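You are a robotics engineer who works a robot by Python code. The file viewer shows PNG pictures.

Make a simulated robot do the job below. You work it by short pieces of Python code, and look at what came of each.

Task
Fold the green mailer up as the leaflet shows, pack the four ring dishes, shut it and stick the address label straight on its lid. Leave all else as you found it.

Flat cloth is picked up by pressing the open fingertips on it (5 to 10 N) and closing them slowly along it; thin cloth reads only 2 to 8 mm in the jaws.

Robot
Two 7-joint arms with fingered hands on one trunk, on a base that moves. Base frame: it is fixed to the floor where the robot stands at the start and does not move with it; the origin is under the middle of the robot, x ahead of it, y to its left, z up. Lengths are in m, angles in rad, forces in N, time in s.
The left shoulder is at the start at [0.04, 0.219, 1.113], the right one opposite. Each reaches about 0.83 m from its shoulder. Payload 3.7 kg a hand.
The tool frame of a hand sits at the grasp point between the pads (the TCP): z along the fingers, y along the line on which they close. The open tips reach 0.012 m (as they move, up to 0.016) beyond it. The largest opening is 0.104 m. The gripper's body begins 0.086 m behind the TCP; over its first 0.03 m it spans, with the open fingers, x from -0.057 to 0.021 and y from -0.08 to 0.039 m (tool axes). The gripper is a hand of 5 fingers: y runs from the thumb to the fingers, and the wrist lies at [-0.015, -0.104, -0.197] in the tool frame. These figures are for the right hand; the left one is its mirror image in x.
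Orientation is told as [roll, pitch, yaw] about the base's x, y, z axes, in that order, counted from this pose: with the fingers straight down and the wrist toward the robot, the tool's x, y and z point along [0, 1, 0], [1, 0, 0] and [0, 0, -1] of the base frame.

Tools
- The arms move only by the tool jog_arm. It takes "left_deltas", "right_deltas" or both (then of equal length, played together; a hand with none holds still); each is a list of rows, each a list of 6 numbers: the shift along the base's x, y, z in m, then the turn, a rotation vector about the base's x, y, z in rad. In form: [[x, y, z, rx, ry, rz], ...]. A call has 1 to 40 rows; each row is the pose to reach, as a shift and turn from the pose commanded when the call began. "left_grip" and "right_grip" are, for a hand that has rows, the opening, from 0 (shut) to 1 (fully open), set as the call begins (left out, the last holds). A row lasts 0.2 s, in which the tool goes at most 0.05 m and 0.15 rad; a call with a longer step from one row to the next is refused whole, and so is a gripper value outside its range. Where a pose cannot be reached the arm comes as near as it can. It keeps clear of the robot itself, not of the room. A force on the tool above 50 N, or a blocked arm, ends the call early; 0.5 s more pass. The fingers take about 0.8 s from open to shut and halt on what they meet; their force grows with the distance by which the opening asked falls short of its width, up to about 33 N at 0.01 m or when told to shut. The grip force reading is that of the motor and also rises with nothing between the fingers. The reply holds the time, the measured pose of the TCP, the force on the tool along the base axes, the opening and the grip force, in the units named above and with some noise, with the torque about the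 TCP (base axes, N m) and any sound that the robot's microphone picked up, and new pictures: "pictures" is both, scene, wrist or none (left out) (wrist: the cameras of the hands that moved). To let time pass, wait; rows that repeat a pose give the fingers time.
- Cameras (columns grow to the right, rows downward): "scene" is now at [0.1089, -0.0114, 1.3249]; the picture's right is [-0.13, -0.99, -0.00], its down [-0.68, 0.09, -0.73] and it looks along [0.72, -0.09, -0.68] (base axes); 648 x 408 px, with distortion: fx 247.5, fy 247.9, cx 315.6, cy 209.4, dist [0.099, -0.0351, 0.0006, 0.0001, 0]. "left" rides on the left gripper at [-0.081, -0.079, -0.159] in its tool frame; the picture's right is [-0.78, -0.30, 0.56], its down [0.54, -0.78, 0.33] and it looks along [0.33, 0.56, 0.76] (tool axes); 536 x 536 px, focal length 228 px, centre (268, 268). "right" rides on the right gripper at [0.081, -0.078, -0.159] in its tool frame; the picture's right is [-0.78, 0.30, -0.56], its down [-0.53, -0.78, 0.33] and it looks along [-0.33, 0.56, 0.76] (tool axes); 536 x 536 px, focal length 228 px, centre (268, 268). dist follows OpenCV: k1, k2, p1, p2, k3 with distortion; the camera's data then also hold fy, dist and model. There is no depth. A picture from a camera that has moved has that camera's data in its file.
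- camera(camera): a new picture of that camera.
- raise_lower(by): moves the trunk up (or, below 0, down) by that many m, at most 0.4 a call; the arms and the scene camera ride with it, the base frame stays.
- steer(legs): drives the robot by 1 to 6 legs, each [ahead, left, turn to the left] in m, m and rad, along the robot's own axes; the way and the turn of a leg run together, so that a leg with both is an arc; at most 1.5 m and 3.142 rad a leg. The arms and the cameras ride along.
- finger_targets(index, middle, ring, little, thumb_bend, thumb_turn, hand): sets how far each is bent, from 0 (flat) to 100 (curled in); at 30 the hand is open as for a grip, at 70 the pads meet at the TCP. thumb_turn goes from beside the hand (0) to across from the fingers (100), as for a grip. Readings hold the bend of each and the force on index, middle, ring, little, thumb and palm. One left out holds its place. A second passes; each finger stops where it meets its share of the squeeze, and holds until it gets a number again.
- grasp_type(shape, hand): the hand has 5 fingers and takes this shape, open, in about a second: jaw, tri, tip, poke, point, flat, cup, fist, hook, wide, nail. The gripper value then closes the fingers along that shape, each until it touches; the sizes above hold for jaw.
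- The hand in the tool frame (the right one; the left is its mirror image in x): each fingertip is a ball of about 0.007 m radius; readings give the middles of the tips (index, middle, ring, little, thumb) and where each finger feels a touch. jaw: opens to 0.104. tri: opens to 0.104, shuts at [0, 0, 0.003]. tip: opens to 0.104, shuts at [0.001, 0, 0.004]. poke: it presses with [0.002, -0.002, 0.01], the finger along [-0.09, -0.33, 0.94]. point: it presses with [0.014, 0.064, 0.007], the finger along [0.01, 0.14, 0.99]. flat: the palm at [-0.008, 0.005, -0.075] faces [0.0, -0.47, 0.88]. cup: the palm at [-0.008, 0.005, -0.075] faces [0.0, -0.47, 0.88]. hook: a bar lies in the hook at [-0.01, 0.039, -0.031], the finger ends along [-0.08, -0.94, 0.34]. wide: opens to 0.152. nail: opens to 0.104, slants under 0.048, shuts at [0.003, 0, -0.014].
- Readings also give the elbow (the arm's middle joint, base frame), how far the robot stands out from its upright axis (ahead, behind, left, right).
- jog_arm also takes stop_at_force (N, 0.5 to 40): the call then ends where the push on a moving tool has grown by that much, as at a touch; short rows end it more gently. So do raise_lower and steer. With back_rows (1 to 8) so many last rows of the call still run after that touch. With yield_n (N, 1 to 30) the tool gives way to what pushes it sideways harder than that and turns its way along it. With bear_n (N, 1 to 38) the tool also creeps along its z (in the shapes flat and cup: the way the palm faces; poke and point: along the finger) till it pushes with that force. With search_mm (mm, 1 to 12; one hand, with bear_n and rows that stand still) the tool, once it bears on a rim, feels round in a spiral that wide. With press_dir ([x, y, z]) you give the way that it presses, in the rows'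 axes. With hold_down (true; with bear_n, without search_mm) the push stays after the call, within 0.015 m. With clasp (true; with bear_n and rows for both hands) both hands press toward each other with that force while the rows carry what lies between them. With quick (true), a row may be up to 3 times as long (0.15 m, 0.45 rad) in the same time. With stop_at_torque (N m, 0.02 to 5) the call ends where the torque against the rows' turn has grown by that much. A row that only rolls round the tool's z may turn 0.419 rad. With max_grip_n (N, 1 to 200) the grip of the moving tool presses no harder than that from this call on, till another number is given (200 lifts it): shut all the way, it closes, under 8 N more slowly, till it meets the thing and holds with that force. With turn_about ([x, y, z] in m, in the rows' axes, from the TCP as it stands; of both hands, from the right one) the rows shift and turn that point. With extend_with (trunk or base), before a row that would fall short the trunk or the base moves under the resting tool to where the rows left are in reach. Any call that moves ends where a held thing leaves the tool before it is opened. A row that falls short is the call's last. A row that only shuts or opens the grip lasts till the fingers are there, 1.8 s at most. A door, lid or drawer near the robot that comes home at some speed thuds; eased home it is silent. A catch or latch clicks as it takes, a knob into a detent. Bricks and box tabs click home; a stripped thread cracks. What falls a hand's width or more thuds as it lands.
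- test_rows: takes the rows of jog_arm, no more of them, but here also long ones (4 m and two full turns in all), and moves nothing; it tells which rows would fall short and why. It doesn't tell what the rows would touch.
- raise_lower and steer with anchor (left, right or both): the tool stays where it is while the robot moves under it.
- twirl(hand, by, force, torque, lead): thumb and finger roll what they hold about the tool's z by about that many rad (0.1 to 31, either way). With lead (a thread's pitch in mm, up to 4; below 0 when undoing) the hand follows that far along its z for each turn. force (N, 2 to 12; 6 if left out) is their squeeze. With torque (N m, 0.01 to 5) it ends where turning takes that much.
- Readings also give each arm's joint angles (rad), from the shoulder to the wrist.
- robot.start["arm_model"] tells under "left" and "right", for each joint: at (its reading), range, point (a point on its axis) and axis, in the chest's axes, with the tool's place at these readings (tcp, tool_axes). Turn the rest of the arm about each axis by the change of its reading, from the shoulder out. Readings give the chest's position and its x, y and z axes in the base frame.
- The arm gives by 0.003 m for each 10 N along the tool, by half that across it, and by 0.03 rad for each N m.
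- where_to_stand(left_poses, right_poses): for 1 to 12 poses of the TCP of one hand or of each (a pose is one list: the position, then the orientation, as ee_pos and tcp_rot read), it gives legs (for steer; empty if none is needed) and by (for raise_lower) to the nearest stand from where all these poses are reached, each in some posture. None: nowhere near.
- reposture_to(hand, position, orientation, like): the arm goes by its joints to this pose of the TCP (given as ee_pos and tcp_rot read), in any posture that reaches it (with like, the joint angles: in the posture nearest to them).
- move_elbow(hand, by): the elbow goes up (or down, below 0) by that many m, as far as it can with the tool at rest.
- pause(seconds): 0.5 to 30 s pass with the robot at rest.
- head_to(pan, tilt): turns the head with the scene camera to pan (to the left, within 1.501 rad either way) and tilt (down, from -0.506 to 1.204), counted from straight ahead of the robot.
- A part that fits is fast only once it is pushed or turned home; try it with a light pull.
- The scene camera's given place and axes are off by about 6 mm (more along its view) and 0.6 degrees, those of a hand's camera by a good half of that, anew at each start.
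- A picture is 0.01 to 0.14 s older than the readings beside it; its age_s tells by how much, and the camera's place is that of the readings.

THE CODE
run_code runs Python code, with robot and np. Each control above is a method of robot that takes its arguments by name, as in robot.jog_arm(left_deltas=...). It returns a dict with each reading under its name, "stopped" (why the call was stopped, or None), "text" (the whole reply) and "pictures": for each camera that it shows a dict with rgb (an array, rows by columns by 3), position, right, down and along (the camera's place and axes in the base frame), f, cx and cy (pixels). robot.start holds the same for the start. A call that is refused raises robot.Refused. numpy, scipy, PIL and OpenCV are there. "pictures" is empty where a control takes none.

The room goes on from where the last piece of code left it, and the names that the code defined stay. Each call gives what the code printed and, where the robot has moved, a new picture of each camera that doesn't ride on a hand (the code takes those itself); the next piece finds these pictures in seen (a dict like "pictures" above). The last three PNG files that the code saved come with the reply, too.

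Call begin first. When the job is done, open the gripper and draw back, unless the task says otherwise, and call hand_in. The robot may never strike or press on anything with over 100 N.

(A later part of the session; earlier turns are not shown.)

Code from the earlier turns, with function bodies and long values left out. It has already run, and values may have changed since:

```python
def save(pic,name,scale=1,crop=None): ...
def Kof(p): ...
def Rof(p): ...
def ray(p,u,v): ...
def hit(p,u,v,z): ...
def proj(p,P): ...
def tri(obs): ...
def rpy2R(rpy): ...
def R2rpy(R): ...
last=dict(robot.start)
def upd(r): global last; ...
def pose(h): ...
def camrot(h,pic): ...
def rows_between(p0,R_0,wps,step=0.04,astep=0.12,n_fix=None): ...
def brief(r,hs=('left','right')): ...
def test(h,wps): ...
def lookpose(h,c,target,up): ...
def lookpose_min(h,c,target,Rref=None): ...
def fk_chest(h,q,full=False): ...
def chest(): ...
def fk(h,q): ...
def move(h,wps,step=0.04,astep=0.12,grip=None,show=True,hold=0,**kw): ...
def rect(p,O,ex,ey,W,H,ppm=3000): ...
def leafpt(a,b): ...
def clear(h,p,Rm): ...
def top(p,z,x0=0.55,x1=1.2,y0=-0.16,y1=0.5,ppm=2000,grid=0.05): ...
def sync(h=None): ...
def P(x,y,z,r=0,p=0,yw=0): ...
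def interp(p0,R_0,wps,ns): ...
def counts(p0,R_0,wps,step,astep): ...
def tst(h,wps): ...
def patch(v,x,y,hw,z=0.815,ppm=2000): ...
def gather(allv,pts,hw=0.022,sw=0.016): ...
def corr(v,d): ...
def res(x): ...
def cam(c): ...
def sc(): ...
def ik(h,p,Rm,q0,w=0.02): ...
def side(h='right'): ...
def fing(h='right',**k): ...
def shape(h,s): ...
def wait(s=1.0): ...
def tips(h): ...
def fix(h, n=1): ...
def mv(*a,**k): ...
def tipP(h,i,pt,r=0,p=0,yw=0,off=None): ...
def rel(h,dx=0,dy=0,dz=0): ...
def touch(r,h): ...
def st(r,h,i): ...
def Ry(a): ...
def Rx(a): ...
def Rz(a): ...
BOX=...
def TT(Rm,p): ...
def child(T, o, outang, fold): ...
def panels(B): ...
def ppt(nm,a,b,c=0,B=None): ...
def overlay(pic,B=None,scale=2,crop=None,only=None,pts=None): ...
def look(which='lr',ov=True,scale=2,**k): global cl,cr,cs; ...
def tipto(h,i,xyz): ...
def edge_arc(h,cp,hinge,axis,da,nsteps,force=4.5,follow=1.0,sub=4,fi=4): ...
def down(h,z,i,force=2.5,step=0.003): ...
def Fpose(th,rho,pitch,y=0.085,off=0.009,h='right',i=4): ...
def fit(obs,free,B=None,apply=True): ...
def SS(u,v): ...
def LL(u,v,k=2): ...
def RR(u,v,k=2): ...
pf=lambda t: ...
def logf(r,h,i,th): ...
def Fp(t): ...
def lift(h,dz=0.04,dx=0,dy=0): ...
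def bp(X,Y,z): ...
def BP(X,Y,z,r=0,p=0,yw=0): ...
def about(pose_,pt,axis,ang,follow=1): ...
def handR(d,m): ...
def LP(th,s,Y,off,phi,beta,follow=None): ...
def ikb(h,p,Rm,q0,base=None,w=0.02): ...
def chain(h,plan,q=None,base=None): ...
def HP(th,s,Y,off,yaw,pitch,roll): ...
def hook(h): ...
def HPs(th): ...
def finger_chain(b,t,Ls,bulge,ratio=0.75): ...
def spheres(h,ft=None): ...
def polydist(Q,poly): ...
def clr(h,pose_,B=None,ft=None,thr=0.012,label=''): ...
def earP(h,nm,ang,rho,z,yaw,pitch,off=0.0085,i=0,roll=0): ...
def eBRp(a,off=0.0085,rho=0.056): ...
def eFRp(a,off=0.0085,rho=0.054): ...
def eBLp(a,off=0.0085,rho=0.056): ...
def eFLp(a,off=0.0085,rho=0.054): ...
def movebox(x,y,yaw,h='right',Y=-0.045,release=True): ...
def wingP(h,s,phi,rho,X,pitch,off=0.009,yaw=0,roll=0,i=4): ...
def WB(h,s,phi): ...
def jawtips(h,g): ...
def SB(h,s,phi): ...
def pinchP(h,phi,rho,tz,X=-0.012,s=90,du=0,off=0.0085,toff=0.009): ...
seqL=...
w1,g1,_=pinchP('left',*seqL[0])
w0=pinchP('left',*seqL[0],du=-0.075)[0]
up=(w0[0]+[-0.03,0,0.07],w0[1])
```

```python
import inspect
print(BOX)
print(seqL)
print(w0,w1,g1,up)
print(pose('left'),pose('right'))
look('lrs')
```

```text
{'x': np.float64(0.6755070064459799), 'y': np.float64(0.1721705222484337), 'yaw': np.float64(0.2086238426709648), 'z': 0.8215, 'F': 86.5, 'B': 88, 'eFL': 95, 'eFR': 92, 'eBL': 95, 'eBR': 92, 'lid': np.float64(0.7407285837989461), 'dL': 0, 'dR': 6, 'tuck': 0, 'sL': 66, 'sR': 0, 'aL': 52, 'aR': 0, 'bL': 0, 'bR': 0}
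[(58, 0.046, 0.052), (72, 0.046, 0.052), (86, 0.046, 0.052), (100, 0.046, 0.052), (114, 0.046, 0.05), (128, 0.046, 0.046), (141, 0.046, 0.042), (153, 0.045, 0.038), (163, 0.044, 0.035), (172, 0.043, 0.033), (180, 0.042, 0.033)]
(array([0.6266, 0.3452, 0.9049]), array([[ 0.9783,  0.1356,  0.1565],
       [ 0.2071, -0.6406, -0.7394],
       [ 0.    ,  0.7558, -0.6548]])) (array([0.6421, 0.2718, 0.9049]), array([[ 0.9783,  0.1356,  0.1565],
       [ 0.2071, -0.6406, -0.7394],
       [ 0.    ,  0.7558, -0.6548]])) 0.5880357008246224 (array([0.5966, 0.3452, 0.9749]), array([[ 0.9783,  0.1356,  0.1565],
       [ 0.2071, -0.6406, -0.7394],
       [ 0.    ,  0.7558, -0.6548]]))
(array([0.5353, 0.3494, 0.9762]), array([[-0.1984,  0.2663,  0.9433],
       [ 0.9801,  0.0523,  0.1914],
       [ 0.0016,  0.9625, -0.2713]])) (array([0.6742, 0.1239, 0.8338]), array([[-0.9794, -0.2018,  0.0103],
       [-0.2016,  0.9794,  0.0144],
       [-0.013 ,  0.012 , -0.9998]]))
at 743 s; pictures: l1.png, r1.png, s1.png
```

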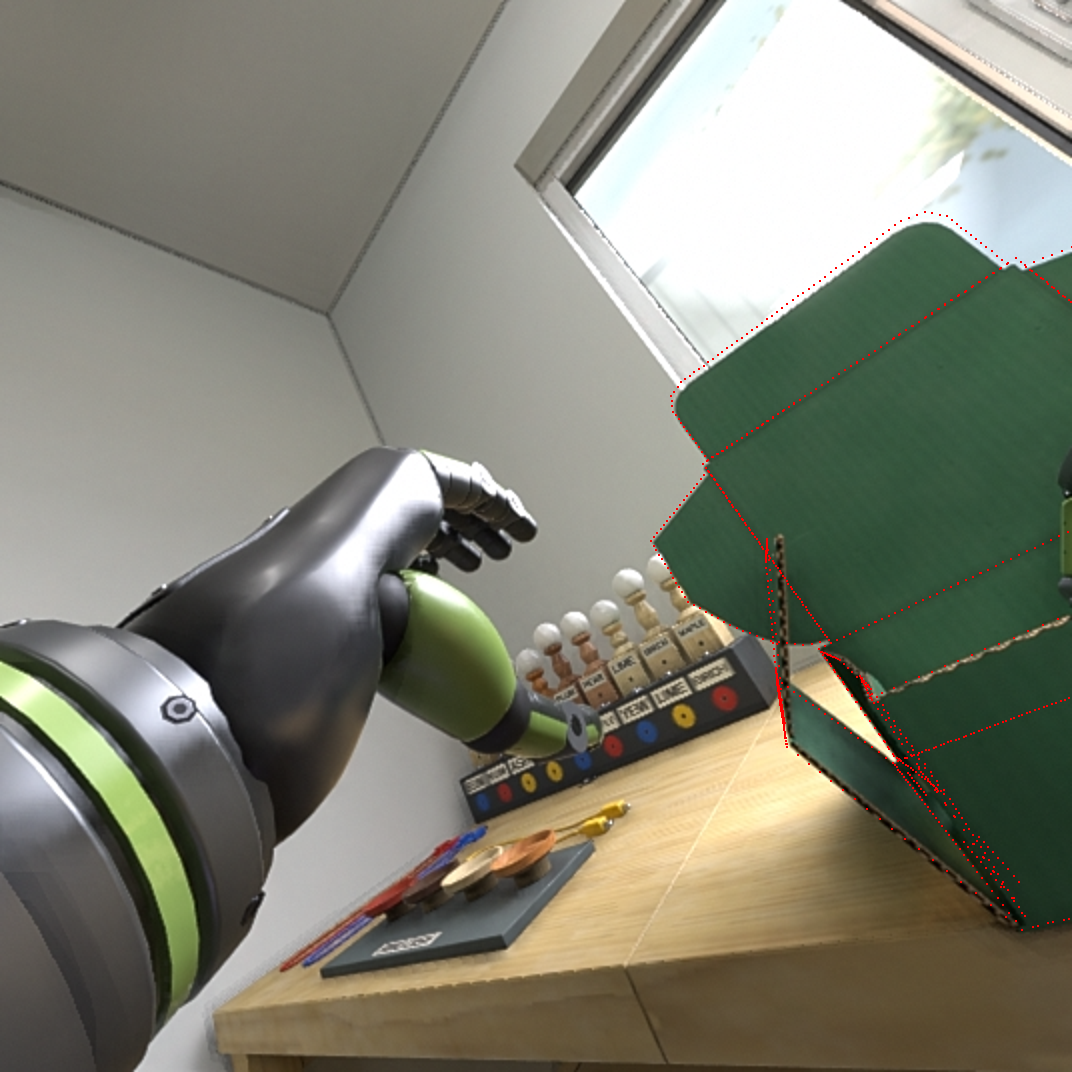

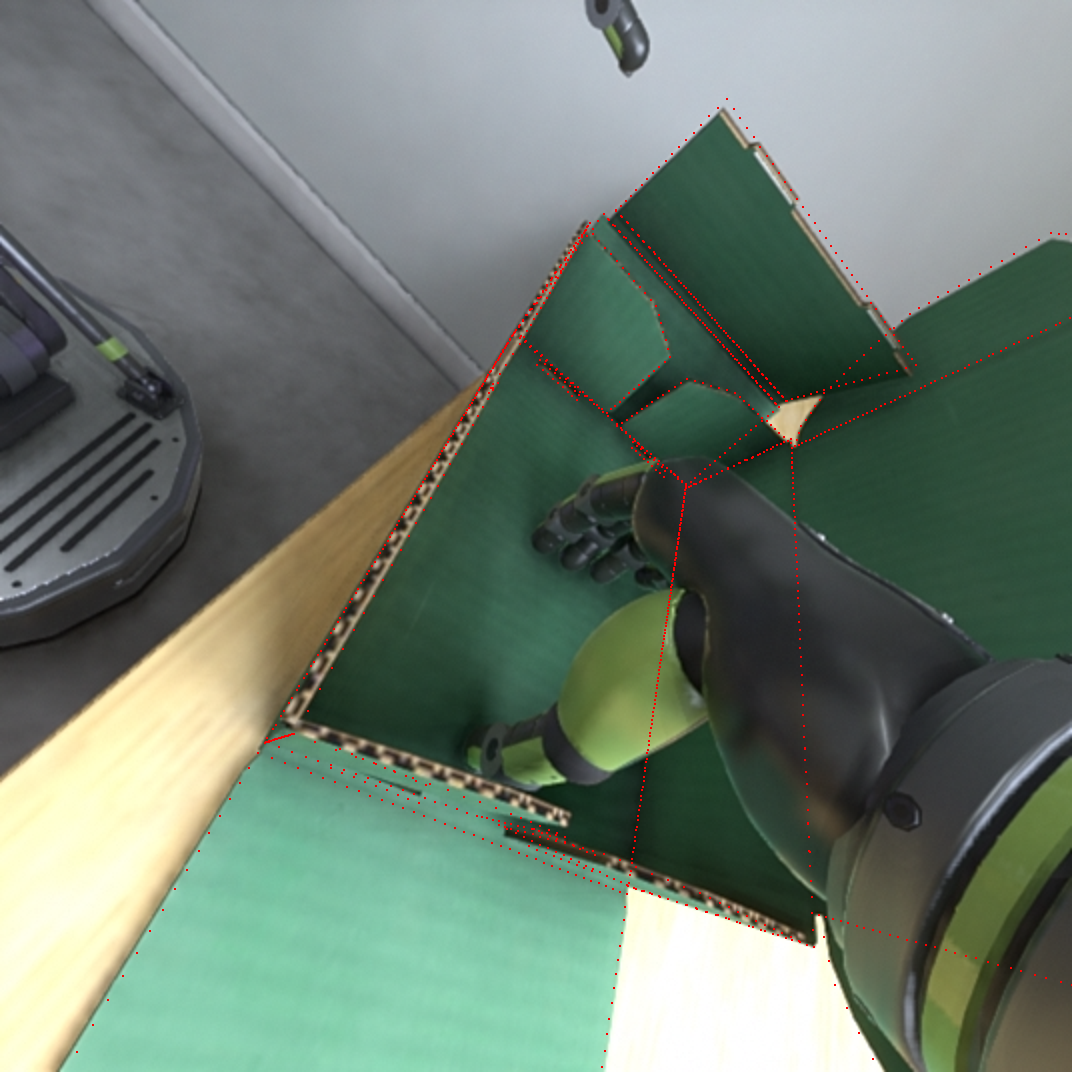

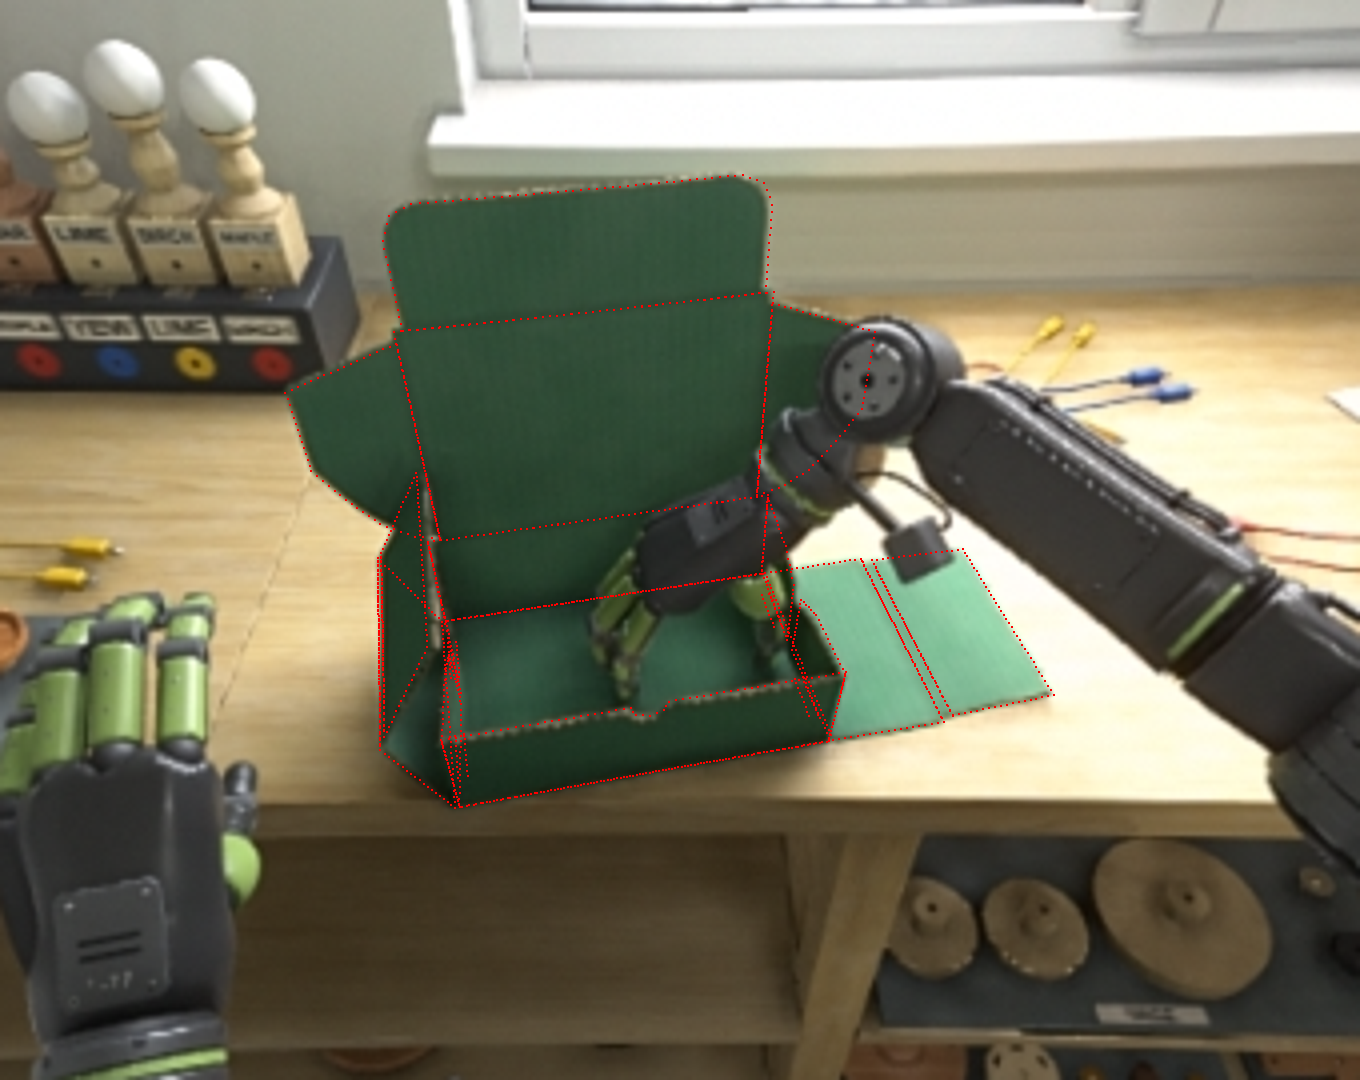

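```python
tst('left',[up,w0,w1])
r=mv(left=[up],lg=g1,step=0.02,astep=0.1)
print(last['left_elbow'] if 'left_elbow' in last else [k for k in last.keys()])
look('ls')
```

```text
every row is in reach
t=747.7 stopped=None
 left p=[0.5968 0.3454 0.9772] rpy=[ 0.004 -0.859 -1.372] F=[ 0.6  0.3 -0.5] w=0.0608
[0.2849, 0.5907, 0.9608]
at 748 s; pictures: scene, l1.png, s1.png
```

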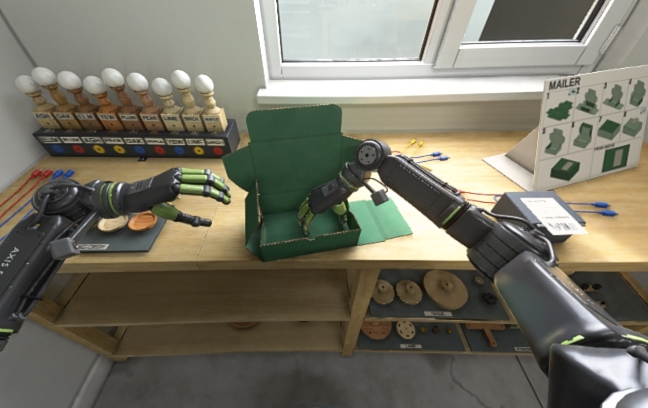

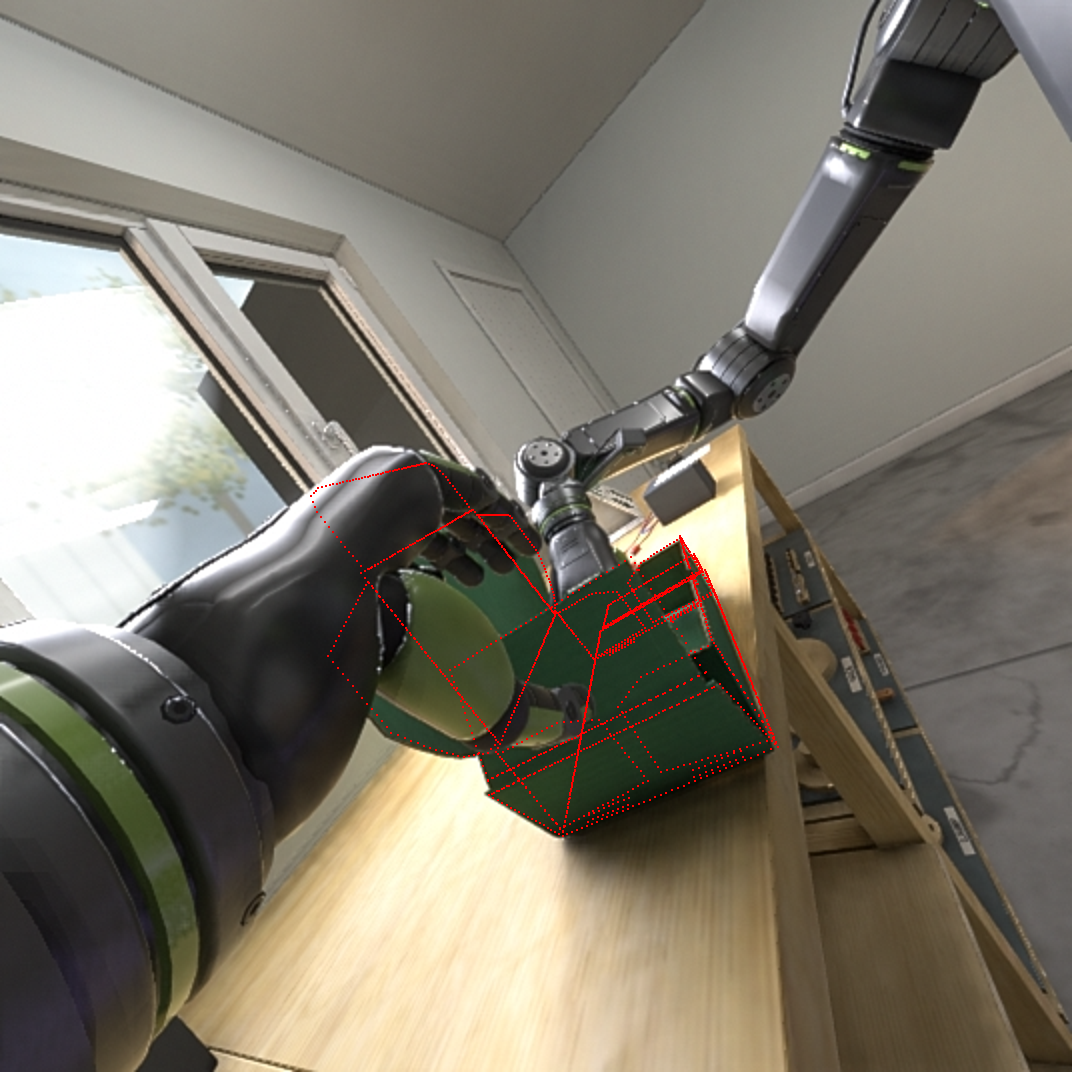

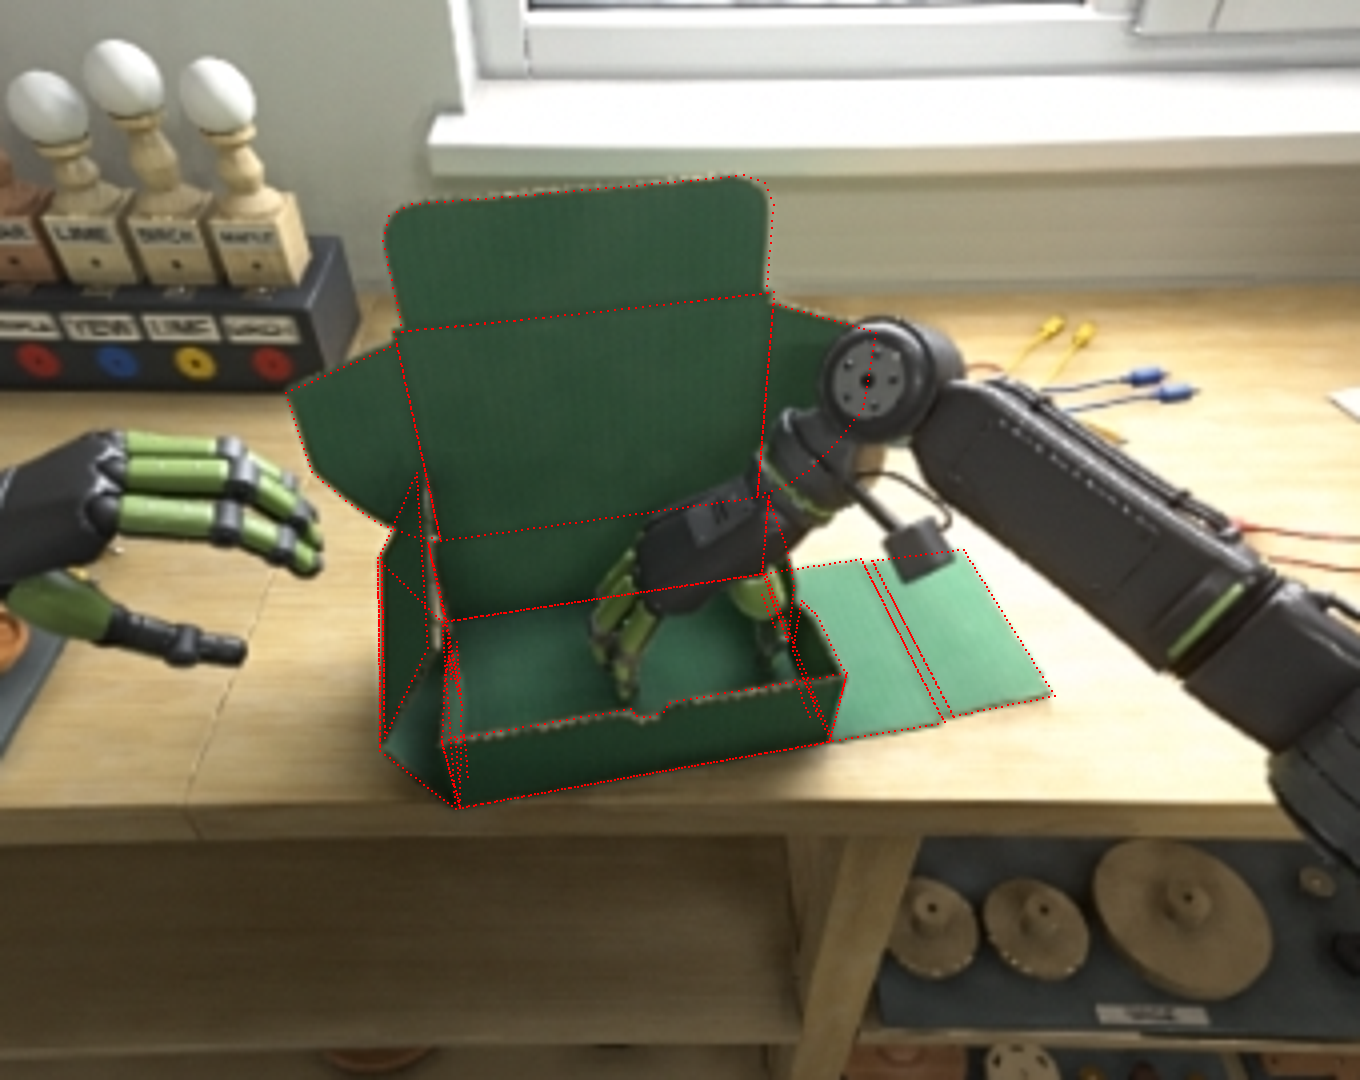

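```python
r=mv(left=[w0],step=0.015,hold=1);fix('left')
mid=((w0[0]+w1[0])/2,w0[1])
r=mv(left=[mid],step=0.008,hold=1);st(r,'left',4)
r=mv(left=[w1],step=0.006,hold=2);st(r,'left',4)
print(r['text'][:1500])
BOX.update(sL=90,aL=58)
look('lrs')
```

```text
t=750.1 stopped=None
 left p=[0.6258 0.347  0.9075] rpy=[ 0.002 -0.859 -1.372] F=[0.9 0.3 0.3] w=0.0608
t=752.3 stopped=None
 left p=[0.6363 0.3089 0.9048] rpy=[ 0.002 -0.86  -1.364] F=[-0.1  0.6 -0.3] w=0.0606
  tip [0.6317 0.3311 0.8733] [0.1, 0.4, 0.0, 0.0, 0.0, 0.1] ['left_touch: [-, [0.0069, 0.0369, 0.0122], -, -, -]']
t=754.2 stopped=None
 left p=[0.6441 0.2723 0.9059] rpy=[ 0.002 -0.861 -1.363] F=[0.4 1.1 0.5] w=0.0605
  tip [0.6394 0.2945 0.8743] [0.0, 0.4, 0.0, 0.0, 0.1, 0.2] ['left_touch: [-, [0.0073, 0.038, 0.0115], -, -, -]']
t: 754.2
left_ee_pos: [0.6441, 0.2723, 0.9059]
left_tcp_rot: [0.002, -0.861, -1.363]
left_contact_force: [0.4, 1.1, 0.5]
left_mean force: [0.03, 0.08, 0.21]
left_torque: [-0.04, -0.02, 0.0]
left_gripper_width: 0.0605
left_gripper_force: 0.0
left_shape: jaw
left_bend: [46.0, 47.0, 46.0, 46.0, 47.0, 100.0]
left_finger forces: [0.0, 0.4, 0.0, 0.0, 0.1, 0.2]
left_fingertips: [[-0.0058, 0.0379, 0.0037], [0.0108, 0.0374, 0.0045], [0.0287, 0.0393, -0.0007], [0.0431, 0.0408, -0.0123], [0.0, -0.0387, 0.0034]]
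left_touch: [-, [0.0073, 0.038, 0.0115], -, -, -]
left_joint angles: [0.792, 0.443, -0.686, 1.229, -0.935, 1.169, 1.735]
left_elbow: [0.3256, 0.5336, 0.9312]
right_ee_pos: [0.6752, 0.125, 0.8332]
right_tcp_rot: [-0.011, -0.013, 1.773]
right_contact_force: [-1.8, 0.3, 19.2]
right_mean force: [-1.22, 0.92, 19.24]
right_still pressing with: 19
right_torque: [-0.62, -0.03, 0.01]
right_gripper_width: 0.0768
right_gripper_force: 0.3
right_shape: jaw
right_bend: [41.0, 41.0, 40.0, 40.0, 41.0, 99.0]
right_finger forces: [2.1, 1.8, 0.1, 0.1, 15.1, 0.0]
right_fingertips: [[0.0054, 0.045, 0.0045], [-0.011, 0.0448, 0.0028], [-0.0282, 0.0466, -0.0004], [-0.0433, 0.0482, -0.0146], [-0.0002, -0.0474, 0.0031]]
right_touch: [[0.0103, 0.0486, 0.0112], [-0.0071, 0.0455, 0.0105], -, -, [0.0033, -0.0536, 0.01]]
right_joint angles: [0.972, 0.56, -0.867, 1.361, 1.545, -1.4, -1.0]
right_elbow: [0.489, -0.1687, 0.9853]
left joints allow a turn about the tool's z of: [5.236, -0.873]
trunk travel left (dow
at 754 s; pictures: scene, l1.png, r1.png, s1.png
```

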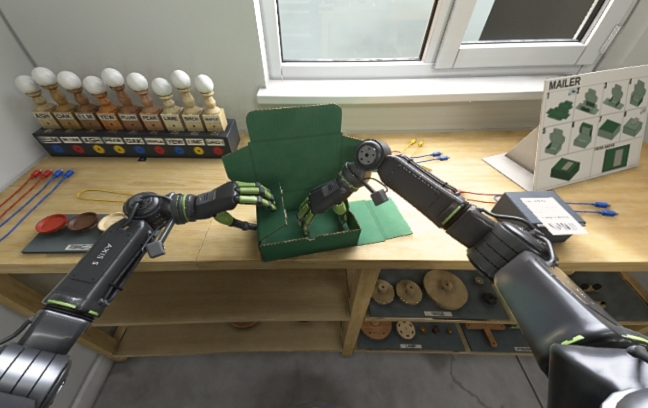

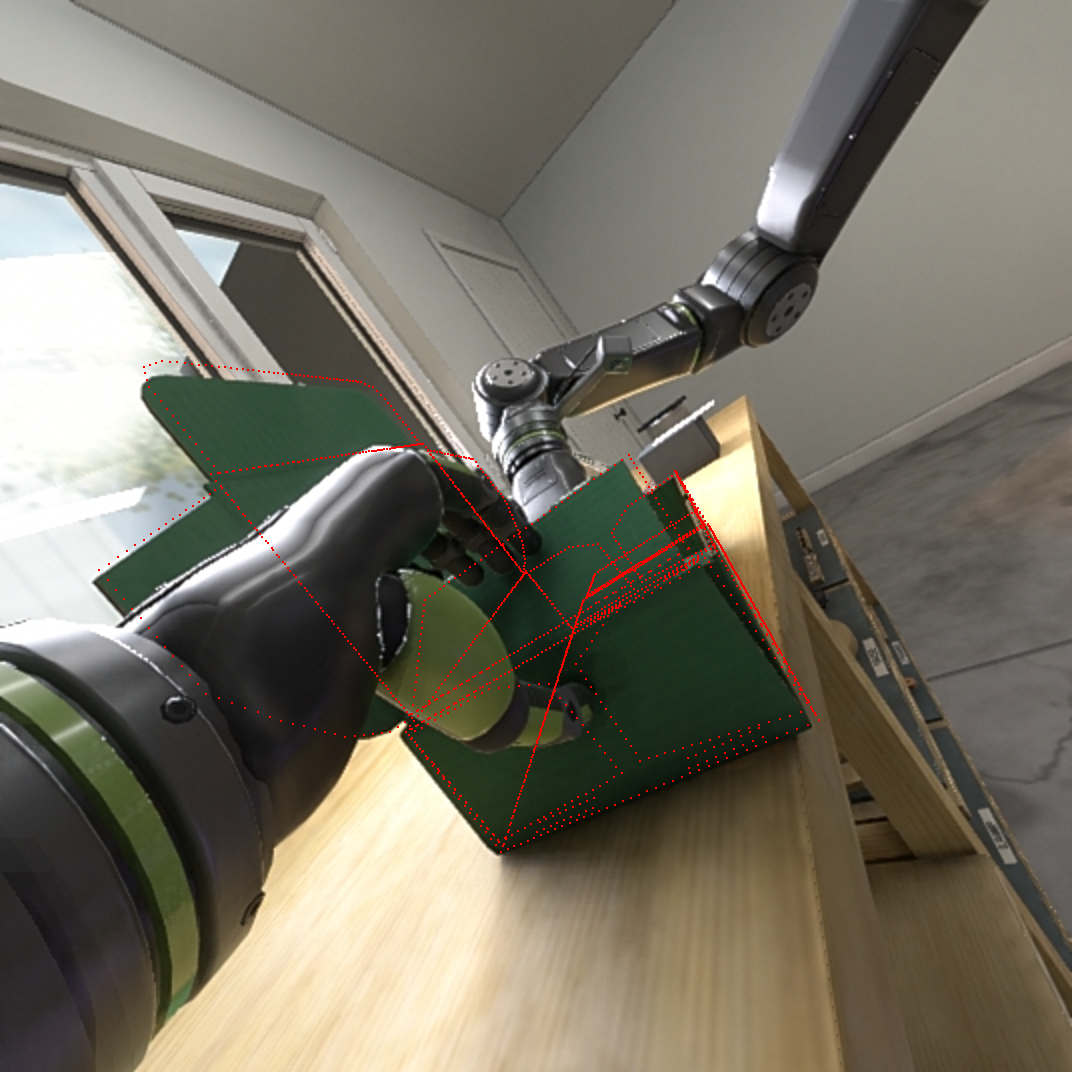

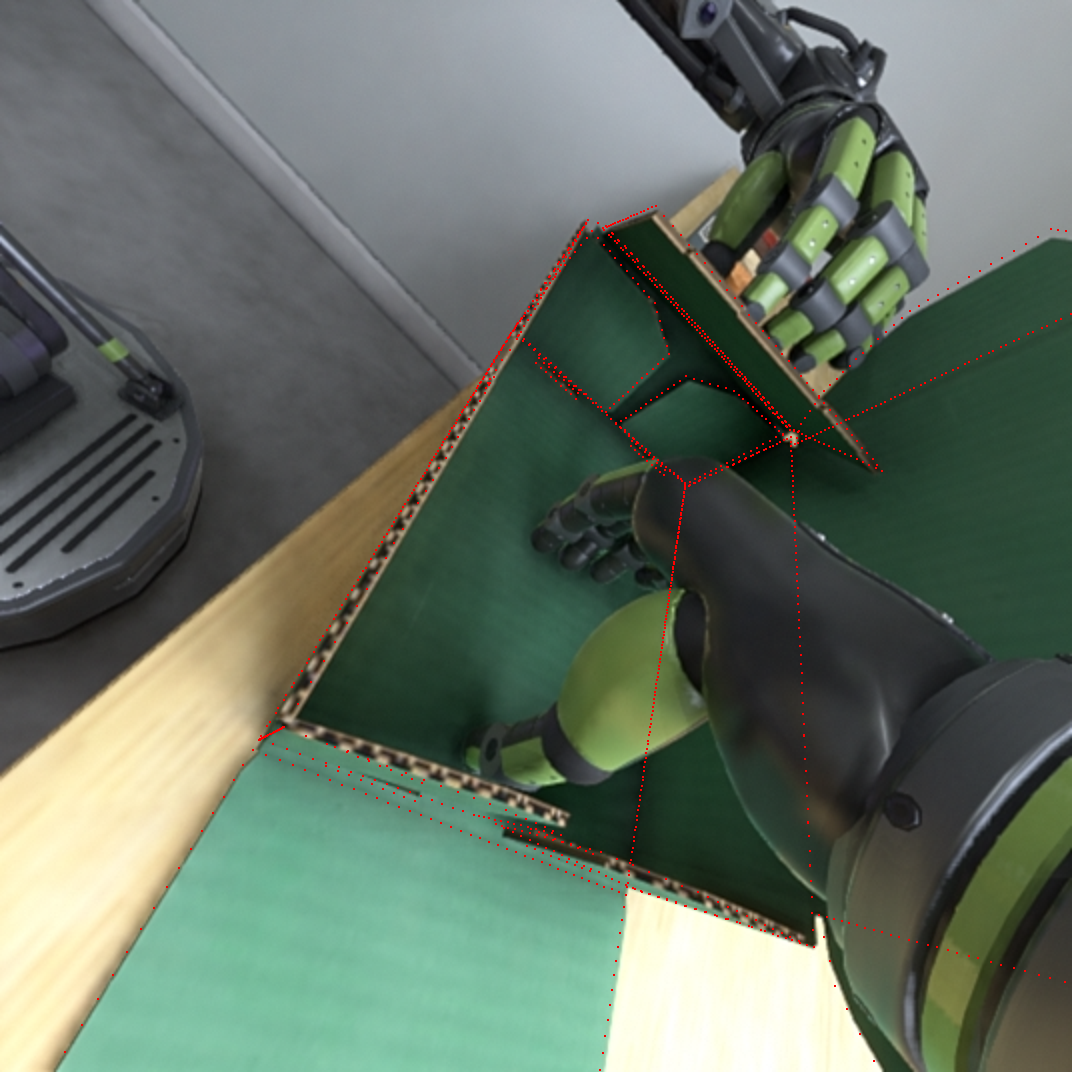

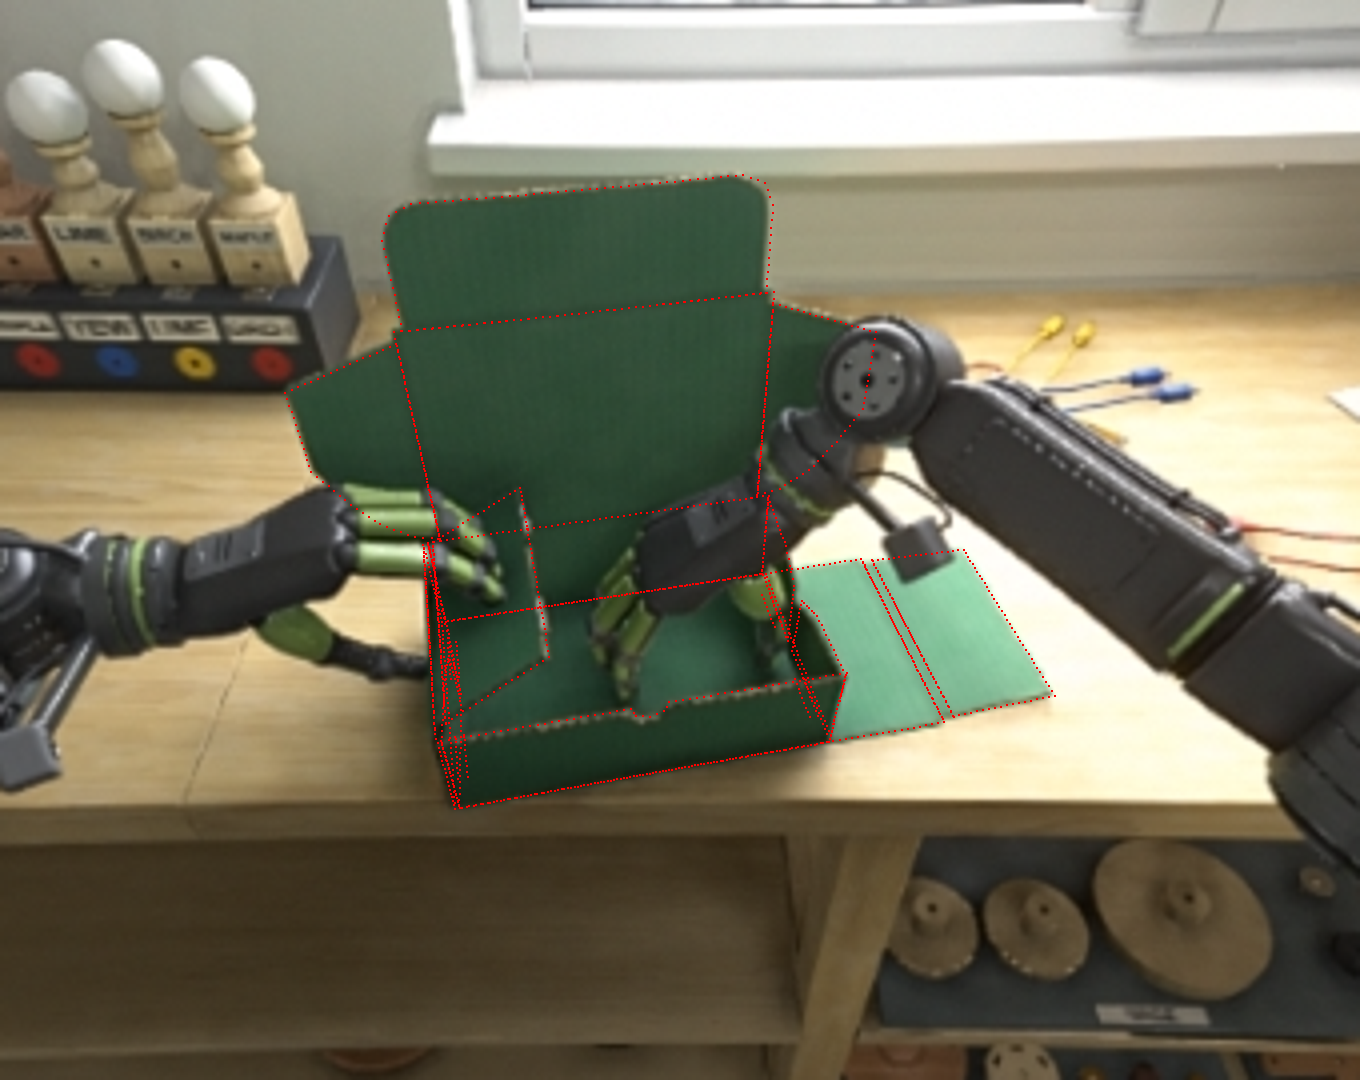

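```python
for a in seqL[1:4]:
    ps,g,pt=pinchP('left',*a)
    r=mv(left=ps,lg=g,step=0.005,astep=0.05,hold=2);st(r,'left',4);print('  ',a,round(g,3),round(pt,2),r.get('left_mean force'),r.get('right_mean force'))
BOX.update(aL=90,bL=10)
look('lrs')
```

```text
t=755.7 stopped=None
 left p=[0.645  0.2686 0.9013] rpy=[ 0.001 -0.689 -1.36 ] F=[-0.2  2.6  0.3] w=0.0512
  tip [0.6399 0.2916 0.8777] [0.0, 1.2, 0.0, 0.1, 1.2, 0.0] ['left_touch: [-, [0.0094, 0.0329, 0.0122], -, -, [0.0002, -0.028, 0.0073]]']
   (72, 0.046, 0.052) 0.566 -0.68 [-0.37, 2.17, 0.98] [-0.97, -0.02, 19.16]
t=757.0 stopped=None
 left p=[0.6457 0.2649 0.8957] rpy=[ 0.001 -0.509 -1.36 ] F=[0.5 0.6 1.6] w=0.0552
  tip [0.6394 0.2939 0.876 ] [0.1, 1.3, 0.1, 0.0, 0.0, 0.2] ['left_touch: [-, [0.01, 0.0337, 0.012], -, -, -]']
   (86, 0.046, 0.052) 0.535 -0.51 [0.18, 1.14, 1.48] [-1.43, 0.96, 19.49]
t=758.3 stopped=None
 left p=[0.6456 0.2636 0.8888] rpy=[ 0.002 -0.344 -1.36 ] F=[-0.5 -0.3  1.9] w=0.0517
  tip [0.6391 0.2937 0.8748] [0.1, 1.5, 0.0, 0.0, 0.0, 0.0] ['left_touch: [-, [0.0109, 0.0318, 0.0124], -, -, -]']
   (100, 0.046, 0.052) 0.5 -0.34 [0.26, 0.55, 1.8] [-1.12, 0.76, 19.17]
at 758 s; pictures: scene, l1.png, r1.png, s1.png
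```

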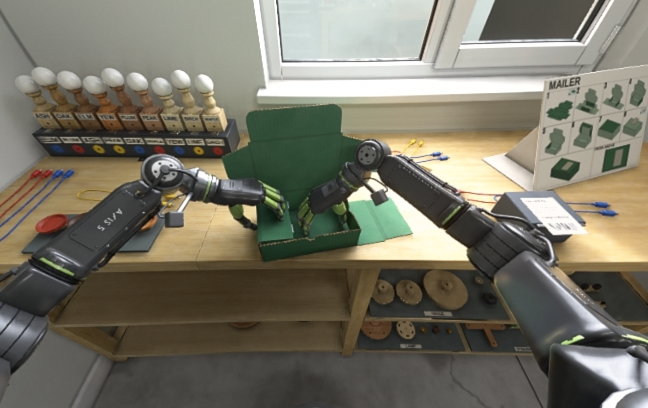

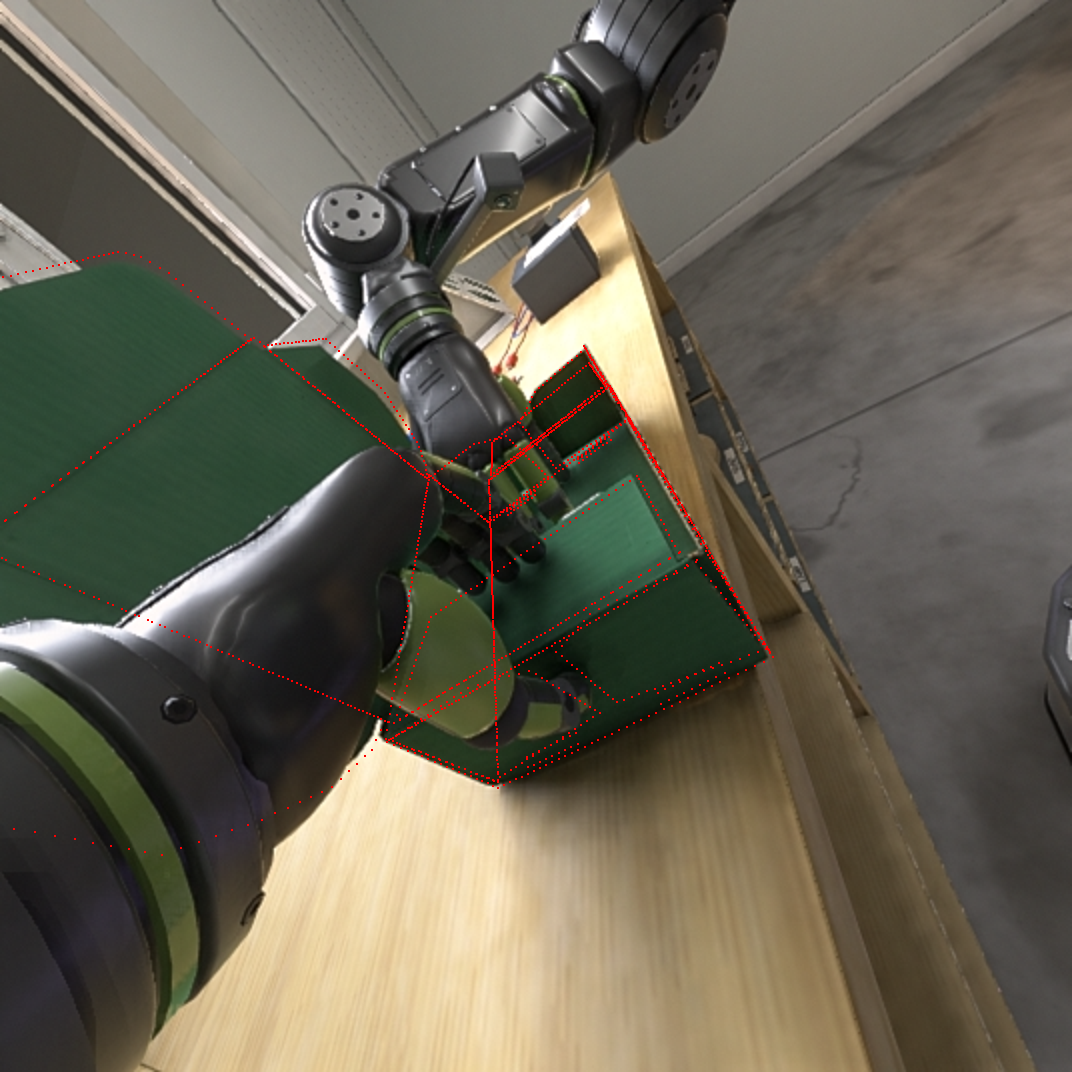

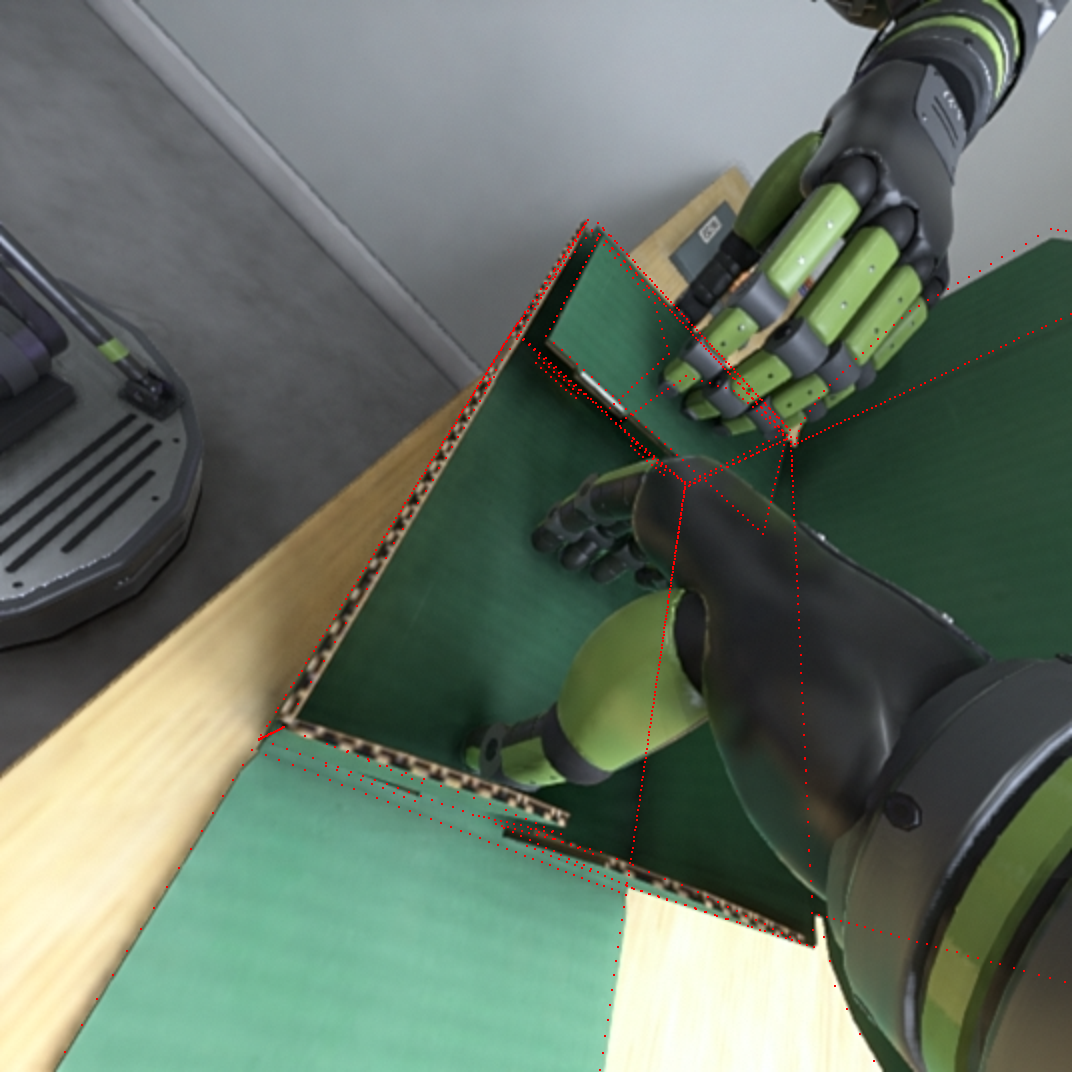

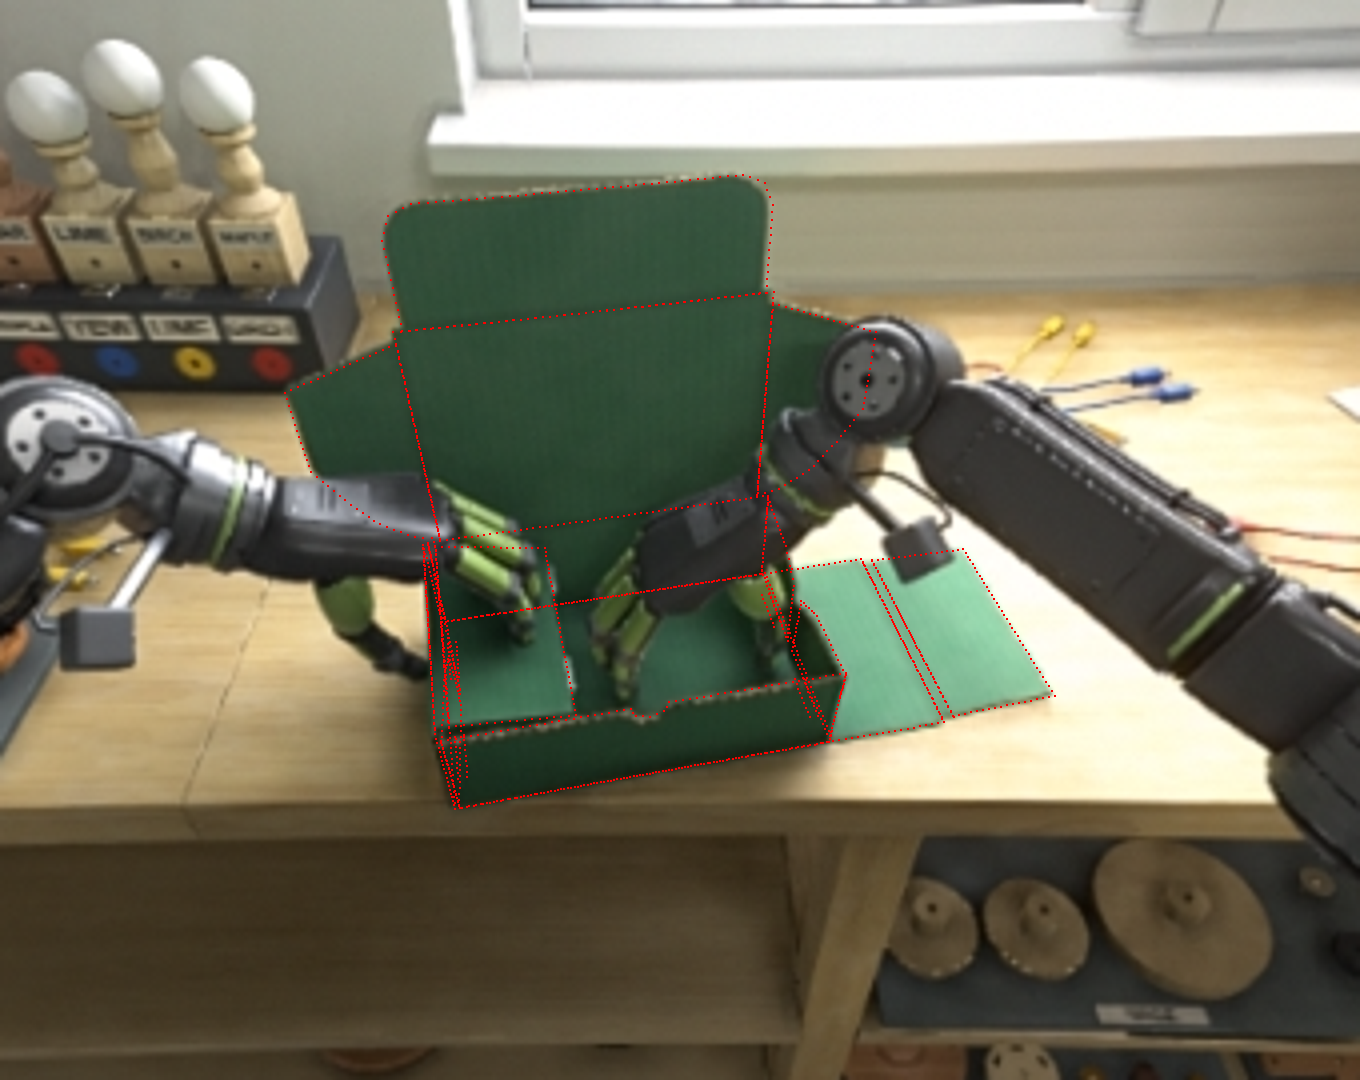

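```python
for a in seqL[4:8]:
    ps,g,pt=pinchP('left',*a)
    r=mv(left=ps,lg=g,step=0.005,astep=0.05,hold=2);st(r,'left',4);print('  ',a,round(g,3),round(pt,2),r.get('left_mean force'),r.get('right_mean force'))
BOX.update(aL=90,bL=63)
look('lrs')
```

```text
t=759.4 stopped=None
 left p=[0.6456 0.2645 0.8822] rpy=[ 0.003 -0.207 -1.36 ] F=[-0.5  0.   2.1] w=0.0480
  tip [0.6393 0.2941 0.8727] [0.1, 2.0, 0.1, 0.0, 0.0, 0.0] ['left_touch: [-, [0.0112, 0.0302, 0.0124], -, -, -]']
   (114, 0.046, 0.05) 0.464 -0.2 [-0.34, -0.81, 2.07] [-1.23, 1.43, 18.94]
t=760.7 stopped=None
 left p=[0.6445 0.2647 0.8764] rpy=[ 0.002 -0.109 -1.361] F=[-0.3  0.9  3.1] w=0.0394
  tip [0.6391 0.291  0.8707] [0.6, 1.3, 0.1, 0.1, 2.2, 0.0] ['left_touch: [[-0.0058, 0.0218, 0.0089], [0.0146, 0.0258, 0.0123], -, -, [-0.0005, -0.0213, 0.0042]]']
   (128, 0.046, 0.046) 0.416 -0.11 [-0.04, 0.99, 3.04] [-1.55, 0.58, 19.01]
t=762.0 stopped=None
 left p=[0.6441 0.2686 0.8707] rpy=[ 0.004 -0.028 -1.359] F=[-0.3 -0.4  2.8] w=0.0362
  tip [0.6387 0.2931 0.8678] [0.8, 1.4, 0.0, 0.1, 1.3, 0.1] ['left_touch: [[-0.0063, 0.0193, 0.0066], [0.0141, 0.0241, 0.0118], -, -, [0.0, -0.0187, 0.0029]]']
   (141, 0.046, 0.042) 0.356 -0.03 [-1.01, 0.77, 4.24] [-0.82, 0.96, 19.05]
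t=763.4 stopped=None
 left p=[0.6434 0.2728 0.8639] rpy=[-0.001  0.013 -1.359] F=[-0.1  1.6  3.1] w=0.0275
  tip [0.6383 0.2915 0.8616] [2.1, 1.0, 0.0, 0.0, 5.3, 0.0] ['left_touch: [[-0.0062, 0.0148, 0.0056], [0.0115, 0.0152, 0.0059], -, -, [-0.0008, -0.0128, 0.0019]]']
   (153, 0.045, 0.038) 0.284 0.01 [0.77, 1.27, 2.45] [-1.14, 0.39, 19.32]
at 763 s; pictures: scene, l1.png, r1.png, s1.png
```

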